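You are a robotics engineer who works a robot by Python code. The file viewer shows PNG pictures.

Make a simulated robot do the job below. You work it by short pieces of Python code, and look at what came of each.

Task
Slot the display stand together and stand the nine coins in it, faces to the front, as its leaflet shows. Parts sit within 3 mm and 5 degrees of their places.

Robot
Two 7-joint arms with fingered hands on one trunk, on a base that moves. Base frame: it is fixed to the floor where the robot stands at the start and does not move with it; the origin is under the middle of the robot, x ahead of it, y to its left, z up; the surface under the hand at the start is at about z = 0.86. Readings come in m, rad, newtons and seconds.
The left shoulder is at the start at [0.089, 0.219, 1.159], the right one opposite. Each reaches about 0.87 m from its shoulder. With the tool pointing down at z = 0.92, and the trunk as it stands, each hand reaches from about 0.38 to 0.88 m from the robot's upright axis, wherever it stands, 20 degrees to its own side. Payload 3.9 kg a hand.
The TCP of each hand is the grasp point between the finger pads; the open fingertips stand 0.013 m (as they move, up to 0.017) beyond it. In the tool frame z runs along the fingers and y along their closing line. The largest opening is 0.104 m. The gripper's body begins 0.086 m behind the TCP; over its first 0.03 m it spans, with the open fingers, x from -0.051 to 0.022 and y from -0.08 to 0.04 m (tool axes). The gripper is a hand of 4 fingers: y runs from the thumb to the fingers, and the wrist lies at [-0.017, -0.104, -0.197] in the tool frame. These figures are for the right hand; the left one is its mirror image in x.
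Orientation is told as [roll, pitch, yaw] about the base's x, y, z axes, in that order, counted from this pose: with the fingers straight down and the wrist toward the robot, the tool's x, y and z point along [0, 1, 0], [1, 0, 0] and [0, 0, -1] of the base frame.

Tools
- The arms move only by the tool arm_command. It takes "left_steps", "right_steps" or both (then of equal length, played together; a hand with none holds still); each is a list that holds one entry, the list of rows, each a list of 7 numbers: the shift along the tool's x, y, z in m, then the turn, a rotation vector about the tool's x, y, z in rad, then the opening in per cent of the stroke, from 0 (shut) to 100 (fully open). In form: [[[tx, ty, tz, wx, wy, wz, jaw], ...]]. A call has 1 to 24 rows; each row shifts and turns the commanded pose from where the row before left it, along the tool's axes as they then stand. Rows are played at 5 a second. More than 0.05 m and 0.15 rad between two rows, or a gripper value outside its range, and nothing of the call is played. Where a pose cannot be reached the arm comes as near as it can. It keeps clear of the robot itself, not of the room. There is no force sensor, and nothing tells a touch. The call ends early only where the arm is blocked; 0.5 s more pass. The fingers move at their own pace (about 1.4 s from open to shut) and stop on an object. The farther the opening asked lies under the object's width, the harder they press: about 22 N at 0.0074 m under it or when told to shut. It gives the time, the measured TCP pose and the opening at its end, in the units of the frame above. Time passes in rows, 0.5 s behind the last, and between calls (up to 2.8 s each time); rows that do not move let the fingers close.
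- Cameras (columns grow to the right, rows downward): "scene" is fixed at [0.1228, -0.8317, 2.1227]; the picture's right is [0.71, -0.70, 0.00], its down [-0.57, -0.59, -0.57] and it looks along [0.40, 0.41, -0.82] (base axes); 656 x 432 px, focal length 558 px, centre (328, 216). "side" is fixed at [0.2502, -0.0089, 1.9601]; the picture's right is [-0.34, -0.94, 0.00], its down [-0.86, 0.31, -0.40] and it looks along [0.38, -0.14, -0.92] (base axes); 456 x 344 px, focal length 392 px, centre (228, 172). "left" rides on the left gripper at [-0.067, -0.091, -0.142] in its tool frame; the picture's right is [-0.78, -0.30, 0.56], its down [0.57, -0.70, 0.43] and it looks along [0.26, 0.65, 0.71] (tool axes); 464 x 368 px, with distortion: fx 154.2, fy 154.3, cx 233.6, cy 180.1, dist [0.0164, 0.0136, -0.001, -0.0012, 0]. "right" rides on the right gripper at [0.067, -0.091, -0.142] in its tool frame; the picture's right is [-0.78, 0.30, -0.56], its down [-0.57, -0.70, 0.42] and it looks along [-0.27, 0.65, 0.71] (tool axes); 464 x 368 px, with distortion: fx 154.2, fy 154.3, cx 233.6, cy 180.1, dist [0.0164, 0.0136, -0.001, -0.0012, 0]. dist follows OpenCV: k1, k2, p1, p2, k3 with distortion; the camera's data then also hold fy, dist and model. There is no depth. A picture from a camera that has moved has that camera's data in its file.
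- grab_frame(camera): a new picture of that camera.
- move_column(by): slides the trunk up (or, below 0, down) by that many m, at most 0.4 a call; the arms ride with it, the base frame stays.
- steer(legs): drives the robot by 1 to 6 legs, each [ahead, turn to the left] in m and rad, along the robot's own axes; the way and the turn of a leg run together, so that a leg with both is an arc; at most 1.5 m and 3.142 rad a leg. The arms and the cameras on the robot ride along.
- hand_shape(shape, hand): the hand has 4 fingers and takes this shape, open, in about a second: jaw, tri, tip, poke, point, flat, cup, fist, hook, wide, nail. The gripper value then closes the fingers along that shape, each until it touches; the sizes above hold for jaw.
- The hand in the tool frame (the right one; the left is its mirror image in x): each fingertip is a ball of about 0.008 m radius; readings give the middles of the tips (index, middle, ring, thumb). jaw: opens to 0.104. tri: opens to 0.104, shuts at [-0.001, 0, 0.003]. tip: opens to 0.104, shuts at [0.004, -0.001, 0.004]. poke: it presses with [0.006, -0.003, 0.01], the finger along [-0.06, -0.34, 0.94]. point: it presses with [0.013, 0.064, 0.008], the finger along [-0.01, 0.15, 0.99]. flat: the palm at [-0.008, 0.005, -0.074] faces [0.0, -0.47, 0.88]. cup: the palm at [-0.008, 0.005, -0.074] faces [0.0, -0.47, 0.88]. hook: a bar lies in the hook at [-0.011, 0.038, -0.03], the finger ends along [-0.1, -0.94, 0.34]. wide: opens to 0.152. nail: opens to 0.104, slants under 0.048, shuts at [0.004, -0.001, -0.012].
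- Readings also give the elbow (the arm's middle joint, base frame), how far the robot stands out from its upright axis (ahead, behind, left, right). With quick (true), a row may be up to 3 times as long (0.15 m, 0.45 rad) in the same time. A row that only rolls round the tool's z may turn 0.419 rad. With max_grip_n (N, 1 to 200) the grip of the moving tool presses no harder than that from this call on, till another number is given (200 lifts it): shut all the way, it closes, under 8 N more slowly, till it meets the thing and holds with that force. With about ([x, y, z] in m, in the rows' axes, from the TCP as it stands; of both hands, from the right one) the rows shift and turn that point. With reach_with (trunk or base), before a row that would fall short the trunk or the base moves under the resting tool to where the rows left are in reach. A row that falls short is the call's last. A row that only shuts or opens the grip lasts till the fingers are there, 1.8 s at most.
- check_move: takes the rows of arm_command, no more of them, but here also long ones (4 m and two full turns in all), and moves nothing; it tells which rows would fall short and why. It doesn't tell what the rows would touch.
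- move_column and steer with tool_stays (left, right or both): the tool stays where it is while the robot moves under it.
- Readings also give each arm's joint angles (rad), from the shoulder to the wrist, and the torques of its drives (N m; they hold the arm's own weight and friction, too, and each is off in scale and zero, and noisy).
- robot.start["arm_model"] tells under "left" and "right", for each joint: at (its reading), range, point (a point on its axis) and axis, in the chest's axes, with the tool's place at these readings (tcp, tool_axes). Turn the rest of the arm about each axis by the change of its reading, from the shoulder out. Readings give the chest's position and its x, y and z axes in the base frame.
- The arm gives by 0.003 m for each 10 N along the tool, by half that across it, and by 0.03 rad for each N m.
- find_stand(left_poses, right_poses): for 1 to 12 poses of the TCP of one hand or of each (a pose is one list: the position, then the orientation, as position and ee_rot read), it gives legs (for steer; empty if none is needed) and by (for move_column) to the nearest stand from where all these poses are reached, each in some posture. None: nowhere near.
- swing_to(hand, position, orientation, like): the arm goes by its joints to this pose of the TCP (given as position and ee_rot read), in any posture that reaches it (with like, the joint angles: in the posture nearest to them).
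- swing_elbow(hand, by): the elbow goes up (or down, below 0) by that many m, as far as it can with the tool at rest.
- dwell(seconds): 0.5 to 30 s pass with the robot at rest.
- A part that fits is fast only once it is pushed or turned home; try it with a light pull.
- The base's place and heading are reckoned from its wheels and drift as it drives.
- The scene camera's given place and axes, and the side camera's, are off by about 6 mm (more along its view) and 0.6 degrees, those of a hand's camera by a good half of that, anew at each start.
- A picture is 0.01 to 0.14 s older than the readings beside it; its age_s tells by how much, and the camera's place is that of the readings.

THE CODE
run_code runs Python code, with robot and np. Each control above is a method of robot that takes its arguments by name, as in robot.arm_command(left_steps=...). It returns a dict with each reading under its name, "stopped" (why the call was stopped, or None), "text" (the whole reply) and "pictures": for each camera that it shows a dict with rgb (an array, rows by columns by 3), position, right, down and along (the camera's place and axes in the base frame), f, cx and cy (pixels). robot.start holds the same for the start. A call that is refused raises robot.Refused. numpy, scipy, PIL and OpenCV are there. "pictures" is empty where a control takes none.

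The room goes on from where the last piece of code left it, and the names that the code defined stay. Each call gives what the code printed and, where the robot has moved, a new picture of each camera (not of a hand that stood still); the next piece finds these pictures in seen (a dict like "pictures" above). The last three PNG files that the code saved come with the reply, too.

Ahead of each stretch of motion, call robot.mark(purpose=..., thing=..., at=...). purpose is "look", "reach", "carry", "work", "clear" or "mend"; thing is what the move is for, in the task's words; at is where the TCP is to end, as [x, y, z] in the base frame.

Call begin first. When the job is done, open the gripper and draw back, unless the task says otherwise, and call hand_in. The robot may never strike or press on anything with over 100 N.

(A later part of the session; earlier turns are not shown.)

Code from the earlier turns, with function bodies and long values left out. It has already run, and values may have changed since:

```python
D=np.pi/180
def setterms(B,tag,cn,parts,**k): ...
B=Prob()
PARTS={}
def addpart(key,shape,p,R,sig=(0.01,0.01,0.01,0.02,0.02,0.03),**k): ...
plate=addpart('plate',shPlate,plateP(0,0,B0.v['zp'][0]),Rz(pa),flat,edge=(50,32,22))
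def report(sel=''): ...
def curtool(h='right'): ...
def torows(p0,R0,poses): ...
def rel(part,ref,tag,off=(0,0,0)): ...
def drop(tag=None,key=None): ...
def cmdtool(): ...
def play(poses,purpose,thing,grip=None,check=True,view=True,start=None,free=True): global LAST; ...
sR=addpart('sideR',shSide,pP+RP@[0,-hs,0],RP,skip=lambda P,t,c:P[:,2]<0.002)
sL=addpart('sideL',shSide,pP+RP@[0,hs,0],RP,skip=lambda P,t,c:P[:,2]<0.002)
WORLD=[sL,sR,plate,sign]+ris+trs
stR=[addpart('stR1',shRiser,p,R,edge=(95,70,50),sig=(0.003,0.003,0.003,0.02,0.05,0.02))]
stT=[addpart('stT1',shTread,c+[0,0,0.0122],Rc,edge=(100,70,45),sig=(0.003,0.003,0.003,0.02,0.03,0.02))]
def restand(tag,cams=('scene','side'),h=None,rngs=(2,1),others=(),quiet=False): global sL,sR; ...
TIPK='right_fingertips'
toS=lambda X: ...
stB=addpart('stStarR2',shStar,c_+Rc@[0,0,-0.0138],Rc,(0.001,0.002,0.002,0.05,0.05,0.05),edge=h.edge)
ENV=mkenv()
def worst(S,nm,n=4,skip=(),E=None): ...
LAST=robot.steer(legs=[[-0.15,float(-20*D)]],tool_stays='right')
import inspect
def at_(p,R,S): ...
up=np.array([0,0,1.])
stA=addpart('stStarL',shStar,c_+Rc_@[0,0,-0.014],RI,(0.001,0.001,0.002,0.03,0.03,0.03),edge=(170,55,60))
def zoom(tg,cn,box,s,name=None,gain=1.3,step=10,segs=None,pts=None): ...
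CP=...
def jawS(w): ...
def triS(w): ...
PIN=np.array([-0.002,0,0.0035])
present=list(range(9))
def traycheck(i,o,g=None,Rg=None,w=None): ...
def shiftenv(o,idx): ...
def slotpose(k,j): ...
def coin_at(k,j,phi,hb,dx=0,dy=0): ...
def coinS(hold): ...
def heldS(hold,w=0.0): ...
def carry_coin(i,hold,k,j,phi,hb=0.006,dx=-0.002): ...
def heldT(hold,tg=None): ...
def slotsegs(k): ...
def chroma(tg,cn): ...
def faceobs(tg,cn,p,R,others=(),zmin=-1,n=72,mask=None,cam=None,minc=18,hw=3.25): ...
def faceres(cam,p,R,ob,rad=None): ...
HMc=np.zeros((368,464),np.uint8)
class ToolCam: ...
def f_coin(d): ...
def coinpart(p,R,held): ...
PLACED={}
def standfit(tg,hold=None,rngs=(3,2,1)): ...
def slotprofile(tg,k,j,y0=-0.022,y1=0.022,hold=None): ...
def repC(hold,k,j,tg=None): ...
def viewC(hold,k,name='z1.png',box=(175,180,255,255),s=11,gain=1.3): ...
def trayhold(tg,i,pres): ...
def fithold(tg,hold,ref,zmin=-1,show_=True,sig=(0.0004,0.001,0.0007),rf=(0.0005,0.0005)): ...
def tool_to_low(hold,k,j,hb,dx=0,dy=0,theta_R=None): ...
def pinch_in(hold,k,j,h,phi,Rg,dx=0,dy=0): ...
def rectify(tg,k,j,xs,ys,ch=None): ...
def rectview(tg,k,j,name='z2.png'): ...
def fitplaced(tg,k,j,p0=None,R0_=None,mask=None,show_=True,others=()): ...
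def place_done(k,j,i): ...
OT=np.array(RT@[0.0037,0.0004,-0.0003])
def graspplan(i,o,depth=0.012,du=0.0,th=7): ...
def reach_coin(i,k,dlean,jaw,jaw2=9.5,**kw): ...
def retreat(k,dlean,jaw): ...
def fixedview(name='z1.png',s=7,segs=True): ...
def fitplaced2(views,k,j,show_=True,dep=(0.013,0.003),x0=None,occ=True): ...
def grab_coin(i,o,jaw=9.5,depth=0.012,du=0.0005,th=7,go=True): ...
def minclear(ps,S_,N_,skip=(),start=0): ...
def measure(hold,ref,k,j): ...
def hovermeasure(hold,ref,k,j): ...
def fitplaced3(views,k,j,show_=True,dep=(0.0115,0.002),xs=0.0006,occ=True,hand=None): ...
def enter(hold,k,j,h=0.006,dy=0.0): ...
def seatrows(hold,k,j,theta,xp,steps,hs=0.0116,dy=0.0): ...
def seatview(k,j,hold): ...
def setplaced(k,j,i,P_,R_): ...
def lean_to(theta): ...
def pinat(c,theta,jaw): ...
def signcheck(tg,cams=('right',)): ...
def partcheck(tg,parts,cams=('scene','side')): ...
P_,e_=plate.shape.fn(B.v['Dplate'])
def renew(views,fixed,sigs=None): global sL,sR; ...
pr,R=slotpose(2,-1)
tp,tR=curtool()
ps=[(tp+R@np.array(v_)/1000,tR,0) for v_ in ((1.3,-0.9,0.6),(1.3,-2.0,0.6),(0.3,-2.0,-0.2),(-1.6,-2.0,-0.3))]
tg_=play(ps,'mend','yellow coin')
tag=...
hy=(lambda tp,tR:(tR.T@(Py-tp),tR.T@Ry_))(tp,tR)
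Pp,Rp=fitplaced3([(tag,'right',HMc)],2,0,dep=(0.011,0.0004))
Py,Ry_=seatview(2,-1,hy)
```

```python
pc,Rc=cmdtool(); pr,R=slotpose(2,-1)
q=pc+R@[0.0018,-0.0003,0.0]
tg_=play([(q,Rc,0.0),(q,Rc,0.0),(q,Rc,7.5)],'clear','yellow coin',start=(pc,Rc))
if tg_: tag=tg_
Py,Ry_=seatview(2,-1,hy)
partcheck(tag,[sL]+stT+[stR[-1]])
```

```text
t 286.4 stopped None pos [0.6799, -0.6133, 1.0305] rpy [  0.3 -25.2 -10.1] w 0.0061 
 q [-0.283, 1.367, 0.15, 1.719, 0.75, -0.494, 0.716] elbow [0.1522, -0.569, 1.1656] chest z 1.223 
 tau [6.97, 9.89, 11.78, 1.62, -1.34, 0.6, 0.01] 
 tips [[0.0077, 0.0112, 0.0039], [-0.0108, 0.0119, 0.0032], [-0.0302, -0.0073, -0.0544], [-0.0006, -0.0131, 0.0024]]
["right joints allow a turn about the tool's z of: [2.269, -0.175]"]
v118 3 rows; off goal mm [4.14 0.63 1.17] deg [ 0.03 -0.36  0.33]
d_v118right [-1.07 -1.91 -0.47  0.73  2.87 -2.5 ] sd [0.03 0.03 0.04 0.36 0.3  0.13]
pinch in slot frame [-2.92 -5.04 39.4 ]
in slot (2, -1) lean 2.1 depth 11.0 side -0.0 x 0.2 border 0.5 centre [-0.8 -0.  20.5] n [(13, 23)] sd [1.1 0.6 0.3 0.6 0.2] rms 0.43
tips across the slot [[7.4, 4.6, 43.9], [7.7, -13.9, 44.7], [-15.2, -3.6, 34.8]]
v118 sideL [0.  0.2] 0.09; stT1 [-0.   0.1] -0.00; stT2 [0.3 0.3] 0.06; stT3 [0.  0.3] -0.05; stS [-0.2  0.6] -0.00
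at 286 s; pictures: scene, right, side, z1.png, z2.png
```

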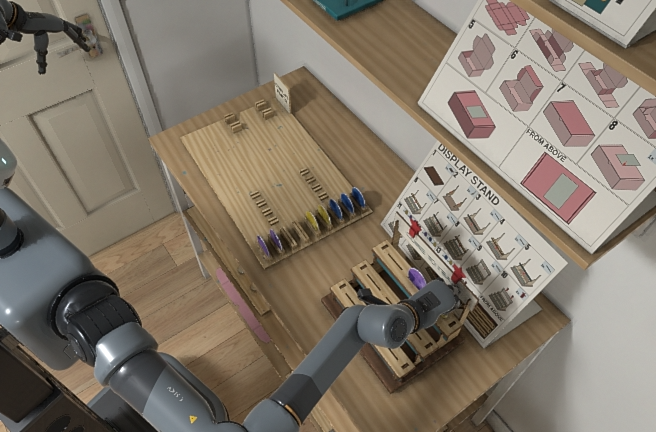

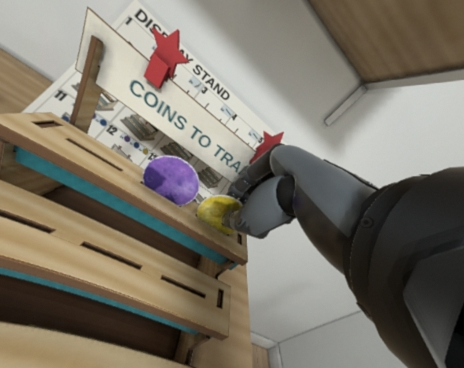

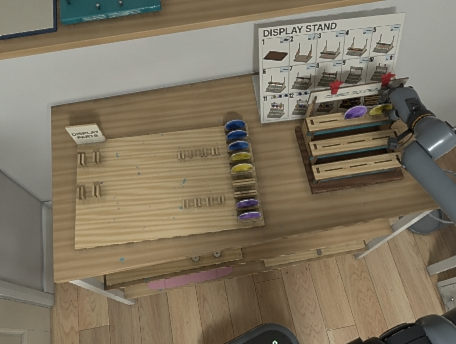

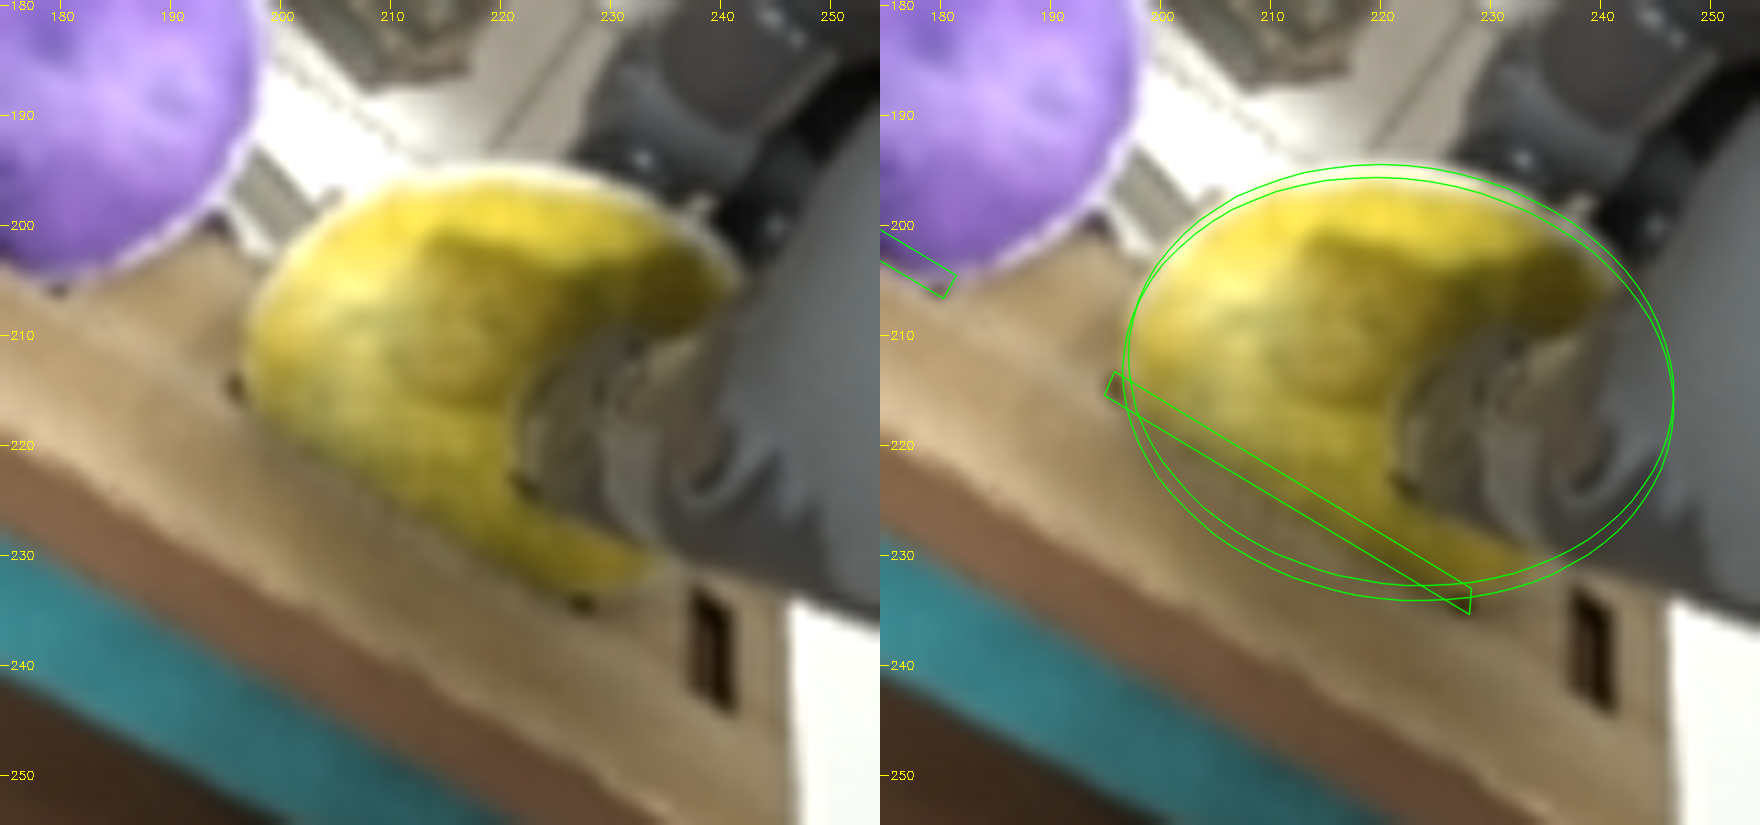

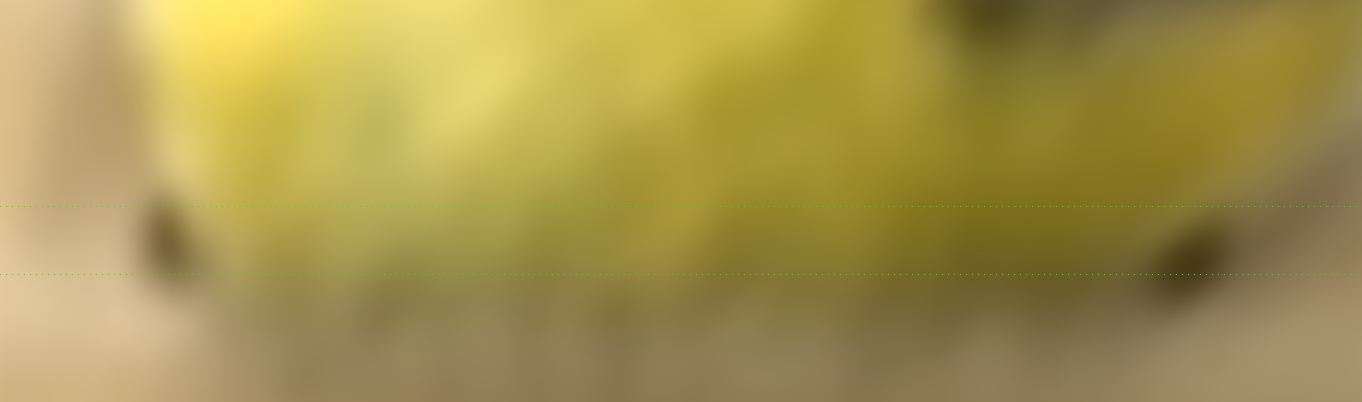

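```python
import dis,io
def mini(fx):
    out=[];line=None;cur=[]
    for ins in dis.get_instructions(fx):
        ln=ins.positions.lineno if hasattr(ins,'positions') and ins.positions else None
        if ln!=line and cur: out.append(' '.join(cur));cur=[]
        line=ln
        op=ins.opname
        if op.startswith('LOAD') : cur.append(str(ins.argrepr).replace('NULL + ','').replace(' + NULL','').replace('NULL|self + ','.')[:24])
        elif op.startswith('STORE'): cur.append('->'+str(ins.argrepr))
        elif op in('BINARY_OP','COMPARE_OP'): cur.append(ins.argrepr)
        elif op.startswith('CALL'): cur.append('()%s'%ins.arg)
        elif op in('BINARY_SUBSCR',): cur.append('[]')
        elif op.startswith('BUILD'): cur.append(op[6:9].lower()+str(ins.arg))
        elif op in('UNARY_NEGATIVE',): cur.append('neg')
        elif op in('RETURN_VALUE',): cur.append('ret')
        elif op.startswith('FOR_ITER'): cur.append('for')
        elif op.startswith('POP_JUMP'): cur.append('if')
    out.append(' '.join(cur))
    return ' ; '.join(o for o in out if o.strip())
for n in ['retreat','reach_coin','pinat','lean_to']:
    print(n,':',mini(globals()[n]));print()
```

```text
retreat : cmdtool ()0 ->tp, tR slotpose k 0 ()2 ->p, R tp, tR PIN @ + ->c0 lis0 ->pre ; ((0.003, 0.6, 0, 0), (0. for ->dz, f ->dx, dy ; rv R None None sli2 1 tup2 [] neg dlean * f * D * ()1 tR @ ->Rn, pre append|self c0, R dx, dy dz lis3 @ + Rn PIN @ - Rn, jaw tup3 ()1 ; pre, tp tR tup2 tup2 ret

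reach_coin : retreat k, dlean jaw ()3 ->pre, st graspplan i OT tup2 map0 kw ()1 ->g, Rg g up 0.024 * + ->g, pre -1 [] ->p0, R0_ ->_ toS p0 ()1 1000 * ->s0 toS g ()1 1000 * ->gs Slerp 0 1 lis2 Rot from_matrix|self R0_, Rg lis2 ()1 ()2 ->mid ; max s0 2 [] 14 + gs 2 [] 30 + ()2 ->zc ; frS s0 0 [] 14 - s0 1 [] 22 + s0 2 [] 14 + ()3 R0_, jaw2 tup3 frS min s0 0 [] 22 - s0 0 [] gs 0 [] + 2 / ()2 max 175 s0 1 [] 70 + ()2 zc 8 - ()3 mid 0.6 ()1 as_matrix|self ()0 jaw2 tup3 g up 0.03 * + Rg, jaw2 tup3 g, Rg jaw2 tup3 lis4 ->way ; pre path p0, R0_ jaw way 0.048 0.018 lis0 (0.015, 0.06, 0.025, 0) ('vmax', 'acc', 'rad') ()7 + st tup2 ret

pinat : lean_to theta ()1 ->Rn, c Rn PIN @ - Rn, jaw tup3 ret

lean_to : rv R None None sli2 1 tup2 [] neg theta th0 - * D * ()1 tR @ ret
at 286 s; pictures: none, as the robot has not moved
```

```python
for n in ['play','carry_coin','enter','seatrows','seatview','hovermeasure','grab_coin','setplaced','slotpose','coin_at','pinch_in','tool_to_low','graspplan','holdpose','repC']:
    print(n,':',mini(globals()[n]));print()
```

```text
play : start if curtool ()0 ->p0, R0 torows p0, R0 poses ()3 ->rows len rows ()1 24 bool(<=) if  len rows ()1 ()0 ; check if ; robot check_move|self rows lis1 ('right_steps',) ()1 'text' [] ->c ; c startswith|self 'every row' ()1 if print 'NOT MOVED:' c ()2 ; purpose if robot mark|self purpose, thing poses -1 [] 0 [] x lis0 for ->x round float x ()1 4 ()2 ->x ('purpose', 'thing', 'at ()3 ; grip if map0 'max_grip_n' grip map1 ->kw ; robot arm_command () 'right_steps' rows lis1 map1 kw ()1 ->LAST rows -1 [] 6 [] JAW 0 -> poses -1 [] 0 [] poses -1 [] 1 [] lis2 GOAL None None -> brief LAST ()1 chain rows ()1 ; LAST 'stopped' [] if print LAST 'text' [] ()1 lis0 CH 'obs' -> ; view if ; newview ()0 ->tag toolnom tag ()1 ->p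 ->R print tag len rows ()1 'rows; off goal mm' p GOAL 0 [] - 1000 * round|self 2 ()1 'deg' Rot from_matrix|self R GOAL 1 [] T @ ()1 as_rotvec|self ()0 D / round|self 2 ()1 ()6 ; chainobs tag, free if 1.0 ()2 ; tag ret ; 0.2 ()2 ; tag ret ; ->x

carry_coin : cmdtool ()0 ->tp, tR tool_at hold lis1 coin_at k, j phi, hb dx ()5 ()6 ()0 ->g, Rg toS g ()1 1000 * ->gs toS tp ()1 1000 * ->ts Slerp 0 1 lis2 Rot from_matrix|self tR, Rg lis2 ()1 ()2 ->mid ; gs 2 [] 20 + ->zc, tp up 0.065 * + tR 0 tup3 frS min gs 0 [] 18 - max ts 0 [] gs 0 [] 40 - ()2 ()2 190 zc ()3 mid 0.85 ()1 as_matrix|self ()0 0 tup3 frS gs 0 [] 10 - gs 1 [] 32 + gs 2 [] 14 + ()3 Rg 0 tup3 g, Rg 0 tup3 lis4 ->way ; tp up 0.007 * + tR 0 tup3 lis1 ->pre ; pre path lis0 pre -1 [] way ()6 0.048 0.016 lis0 (0.03, 0.06, 0.022, 0) ('vmax', 'acc', 'rad') con3 ()1 + tp, tR tup2 tup2 ret

enter : np nanmedian|self (-1, 0, 1) jj lis0 for ->jj, k jj tup2 PLACED if jj, j bool(>=) if slotprofile tag k, jj hold ('hold',) ()4 0 [] ->jj ()1 ->so np isfinite|self so ()1 if 0 so ->so ; curtool ()0 ->tp, tR repC hold, k j ()3 ->low heldT hold ()1 ->P_, R_ slotpose k, j ()2 ->p, R np arcsin|self R T R_ None None sli2 0 tup2 [] @ 2 [] ()1 D / ->phi ; tool_to_low hold, k j 0.001 BX so + dy ('dx', 'dy') ()6 ->g ->Rg ; tp, g tp - np array|self lis0 (0.85, 0.85, 0.5) ()1 * + Rg 0 tup3 g Rg 0 tup3 g up 0.003 * - Rg 0 tup3 lis0 pinch_in hold, k j, h min phi 11.0 ()2 Rg BX so + dy ('dx', 'dy') ()8 0 ()6 lis4 ->ps ; print 'slit %.2f' so 1000 * % ps q lis0 for ->q R T q 0 [] tp - @ 1000 * round|self 1 ()1 tolist|self ()0 ->q ()2 ps so tup2 ret ; ->jj ; ->q

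seatrows : curtool ()0 ->tp, tR slotpose k, j ()2 ->p, R R T tp, tR PIN @ + p - @ ->c0 PIN hold 0 [] - hold 1 [] @ ->L np arcsin|self tR (2, 1) [] ()1 D / ->th0 np array|self xp, dy L 1 [] + L 2 [] CR 0 [] + hs - lis3 ()1 ->c1 lis0 ->ps ; steps for ->fx ->fz ; rv R None None sli2 1 tup2 [] neg theta, th0 - * fx * D * ()1 tR @ ->Rn ps append|self p, R c0, c1 c0 - fx fx fz lis3 * + @ + Rn PIN @ - Rn 0 tup3 ()1 ; print 'pinch' c0 1000 * round|self 1 ()1 '->' c1 1000 * round|self 1 ()1 'lean %.1f' th0 % ()5 ps ret

seatview : standfit tag hold ()2 curtool ()0 ->tp, tR slotpose k, j ()2 ->p, R print 'pinch in slot frame' R T tp, tR PIN @ + p - @ 1000 * round|self 2 ()1 ()2 ; fitplaced3 tag 'right' HMc tup3 lis1 k, j (0.011, 0.0006) ('dep',) ()4 ->P_, R_ tR T P_, tp - @ tR T R_ @ tup2 ->hh lis0 lis0 tup2 fithold ->obs viewC hh, k ()2 rectview tag k, j ()3 ; np array|self LAST TIPK [] ()1 ->tips_ print 'tips across the slot' tp, tips_ lis0 (0, 1, 3) [] tR T @ + p - R @ 1000 * round|self 1 ()1 tolist|self ()0 ()2 P_, R_ tup2 ret

hovermeasure : fithold tag hold, ref (0.0008, 0.0004) ('rf',) ()4 ->hold standfit tag hold ()2 repC hold, k j ()3 ; print 'slit' (-1, 0, 1) jj lis0 for ->jj, k jj tup2 PLACED if np array|self slotprofile tag k, jj hold ('hold',) ()4 ()1 lis0 (1000, 1000, 1) * round|self 2 ()1 tolist|self ()0 ->jj ()2 ; viewC hold, k ()2 rectview tag k, j ()3 hold ret ; ->jj

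grab_coin : graspplan i, o depth, du th ()5 ->g, Rg curtool ()0 ->tp, tR triS 0.0115 ()1 ->S_, N_ ; print 'move' RT T g, tp - @ 1000 * round|self 1 ()1 'clear:' worst at_ g, Rg S_ ()3 N_ 3 'coin%d' i % tup1 shiftenv o present ()2 ('skip', 'E') ()5 ()4 ; lerp_rows tp, tR jaw, g Rg, jaw lis0 (0.7, 1, 1, 1) lis0 (0.18, 0.52, 0.85, 1) ('fz',) ()8 g, Rg 0.0 tup3 lis1 + ->ps ; go if play ps 'reach' COL i [] ' coin' + 10 ('grip',) ()4 ret ps ret

setplaced : i, P_ R_ tup2 coinpart P_, R_ False ()3 tup3 PLACED k, j tup2 -> P_, R_ np array|self 0.0012 0.0317 lis2 ()1 tup3 ENV 'placed%d%d' k, j tup2 % ->

slotpose : stT k [] local|self B v ()1 ->p, R B v 'Dtread' [] ->d_ Rz np arctan2|self R (1, 0) [] R (0, 0) [] ()2 ()1 ->R, p R, d_ 6 [] j, d_ 9 [] * 0 lis3 @ + R tup2 ret

coin_at : slotpose k, j ()2 ->p, R R Ry phi neg D * ()1 @ ->Rc, Rc None None sli2 2 tup2 [] ->z_ ; hb 0 bool(>=) if p, R dx, dy hb lis3 @ + p, R dx, dy hb 2 / lis3 @ + z_, hb 2 / * np cos|self phi D * ()1 / + ->low ; low, z_ CR 0 [] * + Rc tup2 ret

pinch_in : slotpose k, j ()2 ->p, R PIN hold 0 [] - hold 1 [] @ ->L, R Ry phi neg D * ()1 @ ->Rc, p R, dx dy, h neg 2 / lis3 @ + Rc None None sli2 2 tup2 [] CR 0 [] h 2 / - * + ->Pc ; Rg, hold 1 [] @ 0 L 1 [] L 2 [] lis3 @ ->side, side R None None sli2 1 tup2 [] @ ->lat, Pc Rc, L 0 [] lat np sqrt|self L 1 [] 2 ** L 2 [] 2 ** + lat 2 ** - ()1 lis3 @ + Rg PIN @ - Rg tup2 ret

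tool_to_low : heldT hold ()1 ->P_, R_ slotpose k, j ()2 ->p, R np arcsin|self R T R_ None None sli2 0 tup2 [] @ 2 [] ()1 D / ->phi curtool ()0 ->tp, tR R T R_ None None sli2 0 tup2 [] @ ->n_ Rz np arctan2|self n_ 1 [] n_ 0 [] ()2 neg ()1 ->Q, Q tR @ ->Rg ; coin_at k, j phi, hb dx, dy ()6 ->Pc ->Rc Pc Rg hold 0 [] @ - Rg tup2 ret

graspplan : tool_at holdpose depth, th ()2 CP i [] 0 [] o + eu du * + RT ()3 ->g, Rg g, Rg tup2 ret

holdpose : Rx nat D * ()1 R0t @ ->R PIN R None None sli2 2 tup2 [] CR 0 [] depth - * - R tup2 ret

repC : heldT hold, tg ()2 ->P_, R_ slotpose k, j ()2 ->p, R R T R_ None None sli2 0 tup2 [] @ ->n_ up R_ None None sli2 0 tup2 [] R_ (2, 0) [] * - ->z_, z_ np linalg norm|self z_ ()1 /= ->z_, R T P_, z_ CR 0 [] * - p - @ ->low ; low, R T z_ @ low 2 [] neg z_ 2 [] / * + ->mouth ; print 'lowest point in slot fr low 1000 * round|self 2 ()1 'x at mouth %.2f lean %. mouth 0 [] 1000 * np arcsin|self n_ 2 [] ()1 D / np arctan2|self n_ 1 [] n_ 0 [] ()2 D / tup3 % ()3 low ret
at 286 s; pictures: none, as the robot has not moved
```

```python
print(Py,Ry_ if 'Ry_' in globals() else None)
setplaced(2,-1,3,Py,Ry_)
print(PLACED.keys())
for kk,jj in [(2,-1),(2,0),(2,1),(1,-1),(1,0),(1,1),(0,-1),(0,0),(0,1)]:
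    p_,R_=slotpose(kk,jj); print(kk,jj,np.round(toS(p_)*1000,1),np.round(p_,4))
for i_ in present: print(i_,np.round(toS(CP[i_][0])*1000,1))
print(np.round(toS(curtool()[0])*1000,1), OT)
fixedview()
zoom(tag,'right',(100,100,340,340),4,name='z2.png')
```

```text
[ 0.6811 -0.6124  1.0092] [[ 0.9848  0.17   -0.0358]
 [-0.1698  0.9855  0.0062]
 [ 0.0363  0.      0.9993]]
dict_keys([(2, 0), (2, -1)])
2 -1 [ 51.6 -74.5 110.9] [ 0.6819 -0.6125  0.9886]
2 0 [ 51.6  -0.2 110.8] [ 0.6945 -0.5393  0.9886]
2 1 [ 51.6  74.1 110.8] [ 0.7071 -0.4661  0.9886]
1 -1 [ -9.4 -74.9  75.4] [ 0.6216 -0.6026  0.9531]
1 0 [-9.3 -0.7 75.3] [ 0.6344 -0.5294  0.9531]
1 1 [-9.1 73.6 75.3] [ 0.6472 -0.4562  0.9531]
0 -1 [-69.4 -74.1  40.5] [ 0.5627 -0.5915  0.9183]
0 0 [-69.3   0.2  40.5] [ 0.5755 -0.5183  0.9183]
0 1 [-69.1  74.4  40.4] [ 0.5882 -0.4452  0.9183]
0 [-161.   339.8   19.5]
1 [-123.5  338.2   19.3]
4 [-11.8 333.3  20. ]
5 [ 25.4 331.8  19.9]
6 [ 62.6 330.4  20. ]
7 [ 99.9 328.7  19.9]
8 [137.1 326.9  20.2]
[ 47.2 -77.5 153.5] [ 0.0037 -0.0004 -0.0003]
at 286 s; pictures: z1.png, z2.png
```

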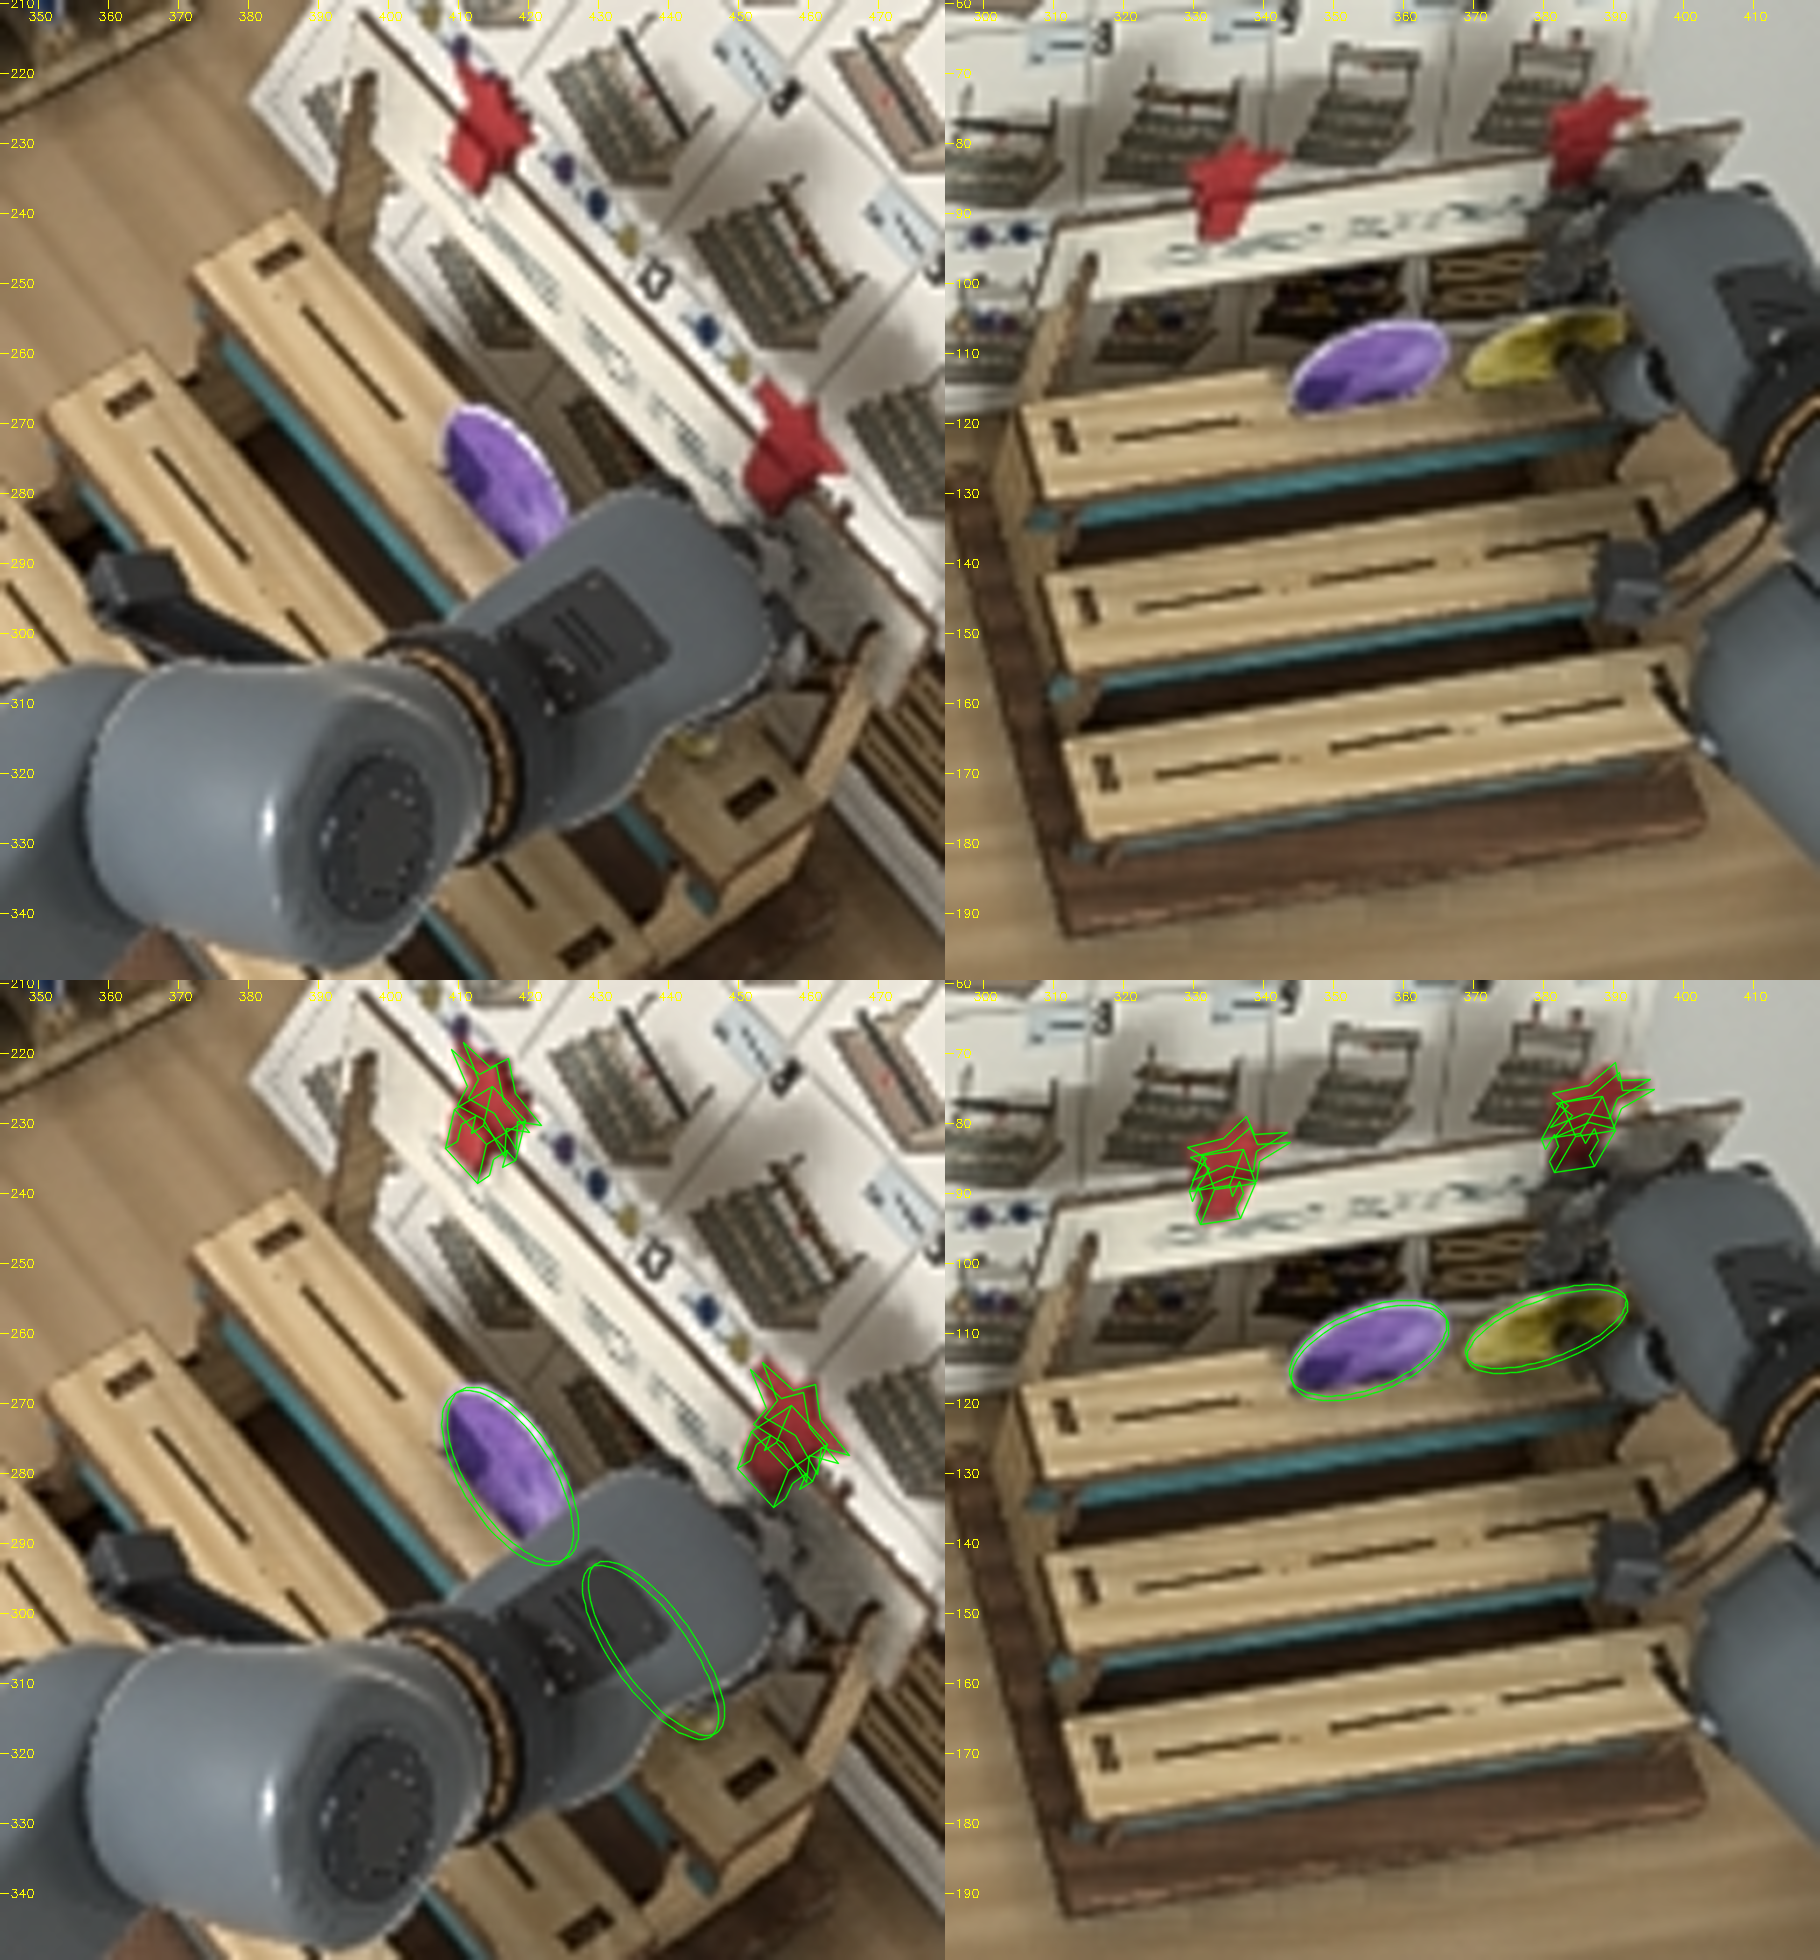

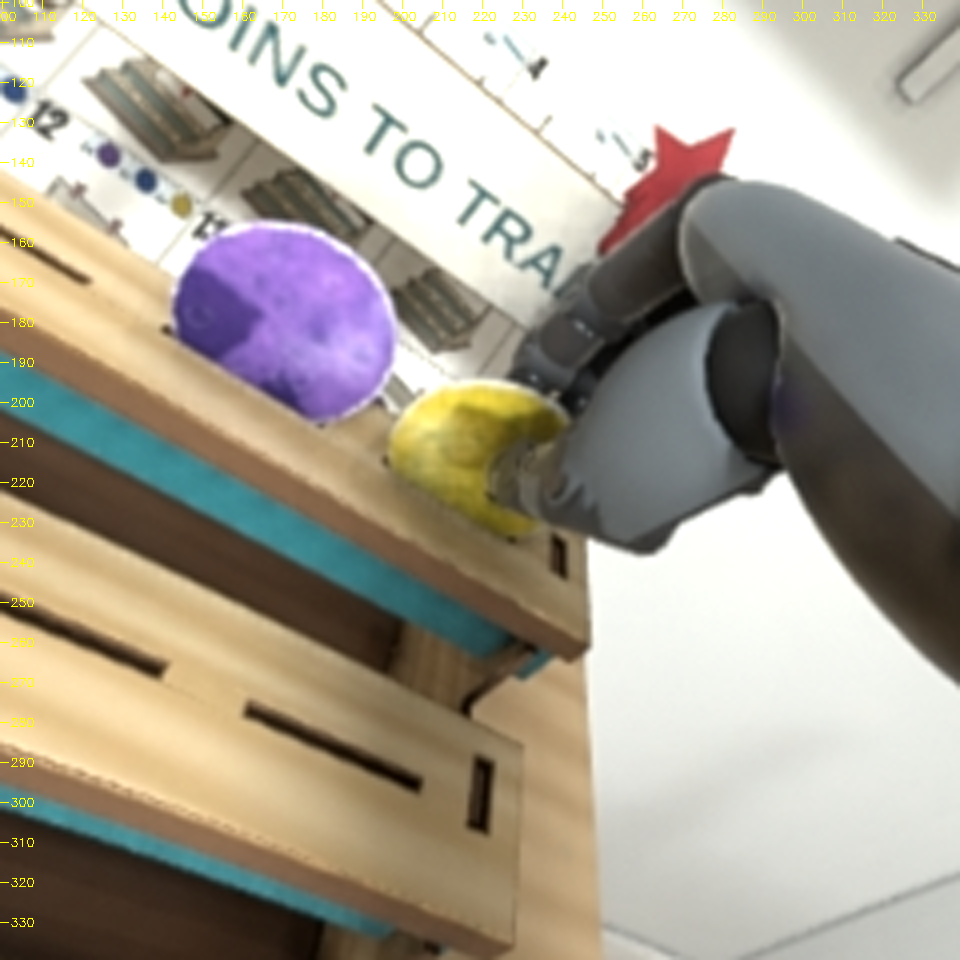

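```python
tp,tR=cmdtool()
p,R=slotpose(2,0)
th0=np.arcsin(tR[2,1])/D
print('th0',th0,'pin',np.round(R.T@(tp+tR@PIN-slotpose(2,-1)[0])*1000,1))
Pp,Rp=PLACED[(2,0)][1][:2] if False else (ENV['placed20'][0],ENV['placed20'][1])
print('purple',np.round(R.T@(Pp-p)*1000,2),np.round(R.T@Rp,3))
def ctx(x,y,z,theta,w,j=0):
    p_,R_=slotpose(2,j)
    g_,Rg_,_=pinat(p_+R_@np.array([x,y,z])/1000,theta,0)
    S_,N_=triS(w)
    return worst(at_(g_,Rg_,S_),N_,5)
print('grazing ref',ctx(3.5,-3,39.4,25,0.0))
for th_ in (28,31,34,37):
    for w_ in (0.009,0.0115):
        print(th_,w_,ctx(3.5,-3,42.5,th_,w_))
print(np.array(LAST[TIPK]))
print({k_:v_ for k_,v_ in LAST.items() if 'open' in k_ or 'grip' in k_})
```

```text
th0 24.886118076960823 pin [-3.8 -4.7 39.4]
purple [ 1.95 -1.26 20.06] [[ 0.998 -0.     0.066]
 [ 0.     1.     0.   ]
 [-0.066  0.     0.998]]
grazing ref thumb-placed20 -2; middle-placed20 -2; index-placed20 -2; middle-sign 3; index-sign 10
28 0.009 thumb-placed20 2; middle-placed20 2; index-placed20 2; middle-sign 2; index-sign 7
28 0.0115 middle-sign 1; thumb-placed20 3; middle-placed20 3; index-placed20 3; index-sign 6
31 0.009 thumb-placed20 1; middle-placed20 1; index-placed20 1; middle-sign 3; index-sign 8
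31 0.0115 middle-sign 2; thumb-placed20 2; middle-placed20 2; index-placed20 2; index-sign 7
34 0.009 thumb-placed20 1; middle-placed20 1; index-placed20 1; middle-sign 5; index-sign 9
34 0.0115 thumb-placed20 2; middle-placed20 2; index-placed20 2; middle-sign 4; index-sign 8
37 0.009 thumb-placed20 1; middle-placed20 1; index-placed20 1; middle-sign 6; index-sign 11
37 0.0115 thumb-placed20 1; middle-placed20 2; index-placed20 2; middle-sign 5; index-sign 10
[[ 0.0077  0.0112  0.0039]
 [-0.0108  0.0119  0.0032]
 [-0.0302 -0.0073 -0.0544]
 [-0.0006 -0.0131  0.0024]]
{}
at 286 s; pictures: none, as the robot has not moved
```

```python
def balls(w):
    S_,N_=triS(w); N_=np.array(N_)
    out={}
    for nm in ('index','middle','thumb'):
        A=S_[N_==nm]; out[nm]=A[np.argmax(A[:,2])]
    return out
print(balls(0.009)); print(balls(0.02))
def byfinger(xf,zf,y,theta,w):
    Rn=lean_to(theta); b_=balls(w); fm=(b_['index'][:3]+b_['middle'][:3])/2
    g_=p+R@np.array([xf,y,zf])/1000-Rn@fm
    return g_,Rn
for th_ in (25,28,31,34):
    for w_ in (0.0115,0.016,0.022,0.03):
        g_,Rn=byfinger(15.5,48.0,-1.3,th_,w_)
        S_,N_=triS(w_)
        print(th_,w_,np.round(R.T@(g_+Rn@PIN-p)*1000,1),worst(at_(g_,Rn,S_),N_,5))
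print(ENV['sign'])
print(np.round(R.T@(ENV['sign'][0]-p)*1000,1), np.round(R.T@(ENV['clipR'][0]-p)*1000,1),ENV['clipR'][2], np.round(R.T@(ENV['clipL'][0]-p)*1000,1))
```

```text
{'index': array([0.0075, 0.0125, 0.004 , 0.008 ]), 'middle': array([-0.011 ,  0.0125,  0.004 ,  0.008 ]), 'thumb': array([ 0.    , -0.0125,  0.003 ,  0.008 ])}
{'index': array([0.0075, 0.018 , 0.004 , 0.008 ]), 'middle': array([-0.011,  0.018,  0.004,  0.008]), 'thumb': array([ 0.   , -0.018,  0.003,  0.008])}
25 0.0115 [ 2.8 -1.4 42.6] middle-sign -1; middle-placed20 2; index-placed20 3; thumb-placed20 4; index-sign 6
25 0.016 [ 0.8 -1.4 41.7] middle-sign -0; middle-placed20 2; index-placed20 3; index-sign 6; thumb-placed20 8
25 0.022 [-1.9 -1.4 40.4] middle-sign -0; middle-placed20 2; index-placed20 3; index-sign 6; thumb-placed20 13
25 0.03 [-5.6 -1.3 38.7] middle-sign 0; middle-placed20 2; index-placed20 3; index-sign 6; thumb-placed20 20
28 0.0115 [ 3.1 -1.4 42. ] middle-sign 1; middle-placed20 2; index-placed20 3; thumb-placed20 3; index-sign 6
28 0.016 [ 1.1 -1.4 40.9] middle-sign 1; middle-placed20 2; index-placed20 3; index-sign 6; thumb-placed20 7
28 0.022 [-1.5 -1.4 39.5] middle-sign 1; middle-placed20 2; index-placed20 3; index-sign 6; thumb-placed20 12
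28 0.03 [-5.  -1.3 37.6] middle-sign 1; middle-placed20 2; index-placed20 3; index-sign 6; thumb-placed20 19
31 0.0115 [ 3.5 -1.4 41.3] middle-sign 2; thumb-placed20 2; middle-placed20 2; index-placed20 3; index-sign 7
31 0.016 [ 1.5 -1.4 40.2] middle-sign 2; middle-placed20 2; index-placed20 3; thumb-placed20 6; index-sign 7
31 0.022 [-1.  -1.4 38.6] middle-sign 2; middle-placed20 2; index-placed20 3; index-sign 7; thumb-placed20 11
31 0.03 [-4.5 -1.3 36.6] middle-sign 2; middle-placed20 2; index-placed20 3; index-sign 7; thumb-shelf2 17
34 0.0115 [ 3.8 -1.4 40.7] thumb-placed20 1; middle-placed20 2; index-placed20 3; middle-sign 3; index-sign 8
34 0.016 [ 2.  -1.4 39.5] middle-placed20 2; index-placed20 3; middle-sign 3; thumb-placed20 5; index-sign 8
34 0.022 [-0.5 -1.4 37.8] middle-placed20 2; index-placed20 3; middle-sign 3; index-sign 8; thumb-placed20 10
34 0.03 [-3.8 -1.3 35.6] middle-placed20 2; index-placed20 3; middle-sign 3; index-sign 8; thumb-shelf2 15
(array([ 0.7304, -0.5454,  1.065 ]), array([[ 0.9854,  0.1703,  0.0001],
       [-0.1703,  0.9854, -0.0006],
       [-0.0002,  0.0006,  1.    ]]), array([0.0025, 0.135 , 0.0272]))
[36.4  0.1 76.4] [ 36.2 -70.1 101.1] [0.0085 0.009  0.0113] [ 36.7  70.  100.9]
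at 286 s; pictures: none, as the robot has not moved
```

```python
b_=balls(0.009); fm=(b_['index'][:3]+b_['middle'][:3])/2
f0=R.T@(tp+tR@fm-p)*1000; print('finger now',f0.round(1))
def w_of(j_): return 0.001+0.00105*j_
plan=[(f0[0]+1.5,f0[2]+1.0,f0[1],28,13),(f0[0]+3.5,f0[2]+3,f0[1]+2,33,20),(14.5,49.5,f0[1]+14,37,24),(15.5,50,-36,39,24),(15.8,50,-11,39,24),(15.8,50,-1.0,39,24)]
ps=[]
for xf,zf,y_,th_,j_ in plan:
    g_,Rn=byfinger(xf,zf,y_,th_,w_of(j_)); ps.append((g_,Rn,j_))
    S_,N_=triS(w_of(j_)); print(np.round([xf,zf,y_,th_,j_],1),worst(at_(g_,Rn,S_),N_,6))
S_,N_=triS(w_of(24)); minclear(ps[2:],S_,N_)
print(robot.check_move(right_steps=[torows(tp,tR,ps)])['text'])
print(np.round(torows(tp,tR,ps),4))
```

```text
finger now [  7.8 -78.8  44.2]
[  9.3  45.2 -78.8  28.   13. ] middle-placed2-1 2; index-placed2-1 2; middle-clipR 5; middle-sign 7; thumb-placed2-1 8; index-clipR 11
[ 11.3  47.2 -76.8  33.   20. ] middle-placed2-1 4; index-placed2-1 4; middle-clipR 6; middle-sign 7; thumb-placed2-1 11; index-sign 12
[ 14.5  49.5 -64.8  37.   24. ] middle-clipR 3; middle-sign 5; middle-placed2-1 7; index-placed2-1 7; thumb-placed2-1 10; index-sign 10
[ 15.5  50.  -36.   39.   24. ] middle-sign 5; index-placed20 5; index-sign 10; thumb-placed2-1 10; middle-placed2-1 11; middle-clipR 11
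[ 15.8  50.  -11.   39.   24. ] index-placed20 3; middle-placed20 3; middle-sign 5; index-sign 9; thumb-placed20 11; thumb-shelf2 16
[15.8 50.  -1.  39.  24. ] middle-placed20 3; index-placed20 3; middle-sign 5; index-sign 9; thumb-placed20 11; thumb-shelf2 16
margin 0.65; middle-placed20 3@3; index-placed20 3@2; middle-clipR 3@0; middle-sign 5@2; middle-placed2-1 7@0; index-placed2-1 7@0; index-sign 9@2; thumb-placed2-1 10@0
every row is in reach
right fingertips at the last pose, as now bent (base frame): [[0.706, -0.531, 1.032], [0.704, -0.55, 1.032], [0.65, -0.56, 1.065], [0.686, -0.536, 1.017]]
[[ 0.     -0.0012  0.0006 -0.0543  0.0005 -0.0001 13.    ]
 [ 0.002  -0.0013  0.0008 -0.0873  0.0008 -0.0002 20.    ]
 [ 0.012   0.0015  0.0014 -0.0698  0.0007 -0.0002 24.    ]
 [ 0.0288  0.0007  0.001  -0.0349  0.0003 -0.0001 24.    ]
 [ 0.025  -0.      0.0002  0.      0.      0.     24.    ]
 [ 0.01   -0.0001  0.      0.      0.      0.     24.    ]]
at 286 s; pictures: scene, side
```

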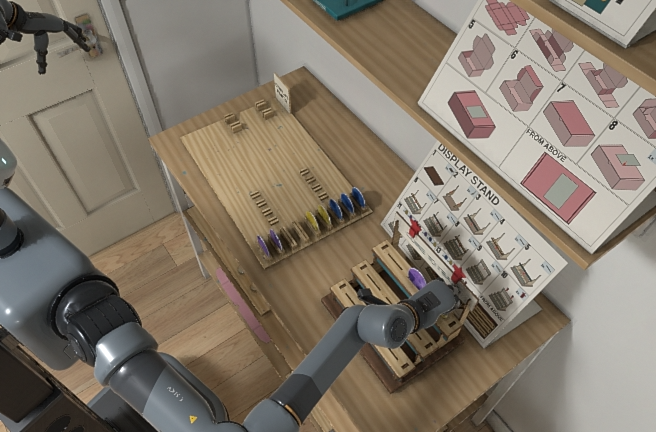

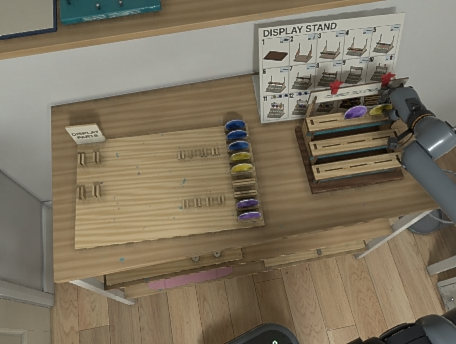

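```python
plan=[(9.8,44.6,f0[1],30,13),(11.0,45.0,f0[1]+4,36,21),(11.5,46.0,-62,39,24),(15.0,49,-40,39.5,24),(15.8,50,-15,39.5,24),(15.8,50,-1.0,39.5,24)]
ps=[]
for xf,zf,y_,th_,j_ in plan:
    g_,Rn=byfinger(xf,zf,y_,th_,w_of(j_)); ps.append((g_,Rn,j_))
    S_,N_=triS(w_of(j_)); print(np.round([xf,zf,y_,th_,j_],1),worst(at_(g_,Rn,S_),N_,5))
for f_q in (0.33,0.66):
    a_,b2=np.array(plan[2]),np.array(plan[3]); q_=a_+(b2-a_)*f_q
    g_,Rn=byfinger(*q_[:4],w_of(24)); print(q_.round(1),worst(at_(g_,Rn,S_),N_,4))
```

```text
[  9.8  44.6 -78.8  30.   13. ] middle-placed2-1 2; index-placed2-1 2; middle-clipR 6; thumb-placed2-1 7; middle-sign 8
[ 11.   45.  -74.8  36.   21. ] middle-placed2-1 3; index-placed2-1 4; middle-clipR 7; middle-sign 8; thumb-placed2-1 11
[ 11.5  46.  -62.   39.   24. ] middle-placed2-1 4; index-placed2-1 4; middle-clipR 8; middle-sign 9; thumb-placed2-1 12
[ 15.   49.  -40.   39.5  24. ] middle-sign 6; index-placed20 6; middle-placed2-1 9; middle-clipR 9; thumb-placed2-1 9
[ 15.8  50.  -15.   39.5  24. ] index-placed20 3; middle-placed20 5; middle-sign 5; index-sign 9; thumb-placed20 10
[15.8 50.  -1.  39.5 24. ] middle-placed20 3; index-placed20 3; middle-sign 5; index-sign 9; thumb-placed20 10
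[ 12.7  47.  -54.7  39.2  24. ] middle-placed2-1 5; middle-clipR 7; index-placed2-1 7; middle-sign 8
[ 13.8  48.  -47.5  39.3  24. ] middle-clipR 6; middle-placed2-1 6; middle-sign 7; thumb-placed2-1 9
at 286 s; pictures: none, as the robot has not moved
```

```python
tg_=play(ps,'mend','purple coin',start=cmdtool())
standfit(tag,None)
def tipsin(k,j):
    tp_,tR_=curtool(); p_,R_=slotpose(k,j); t_=np.array(LAST[TIPK])
    return np.round((tp_+t_[[0,1,3]]@tR_.T-p_)@R_*1000,1).tolist()
print(tipsin(2,0))
fixedview()
zoom(tag,'right',(130,120,300,290),6,name='z2.png')
```

```text
t 288.5 stopped None pos [0.6935, -0.5379, 1.0267] rpy [  0.2 -39.4 -10.2] w 0.0222 
 q [-0.161, 0.885, 0.152, 1.843, 0.147, -0.517, 0.782] elbow [0.1496, -0.5124, 1.0443] chest z 1.2242 
 tau [7.07, 8.82, 9.67, 6.42, -1.25, 0.62, 0.08] 
 tips [[0.0093, 0.0203, 0.0042], [-0.0107, 0.0202, 0.0041], [-0.0302, -0.0073, -0.0544], [-0.0012, -0.0205, 0.0034]]
["right joints allow a turn about the tool's z of: [3.665, -5.585]"]
v119 6 rows; off goal mm [ 1.8   0.01 -1.2 ] deg [-0.18  0.3   0.2 ]
d_v118right [-1.07 -1.91 -0.47  0.73  2.87 -2.5 ] sd [0.03 0.03 0.04 0.36 0.3  0.13]
[[16.4, 9.6, 47.2], [16.1, -10.4, 47.2], [-15.8, -0.6, 22.0]]
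at 289 s; pictures: scene, right, side, z1.png, z2.png
```

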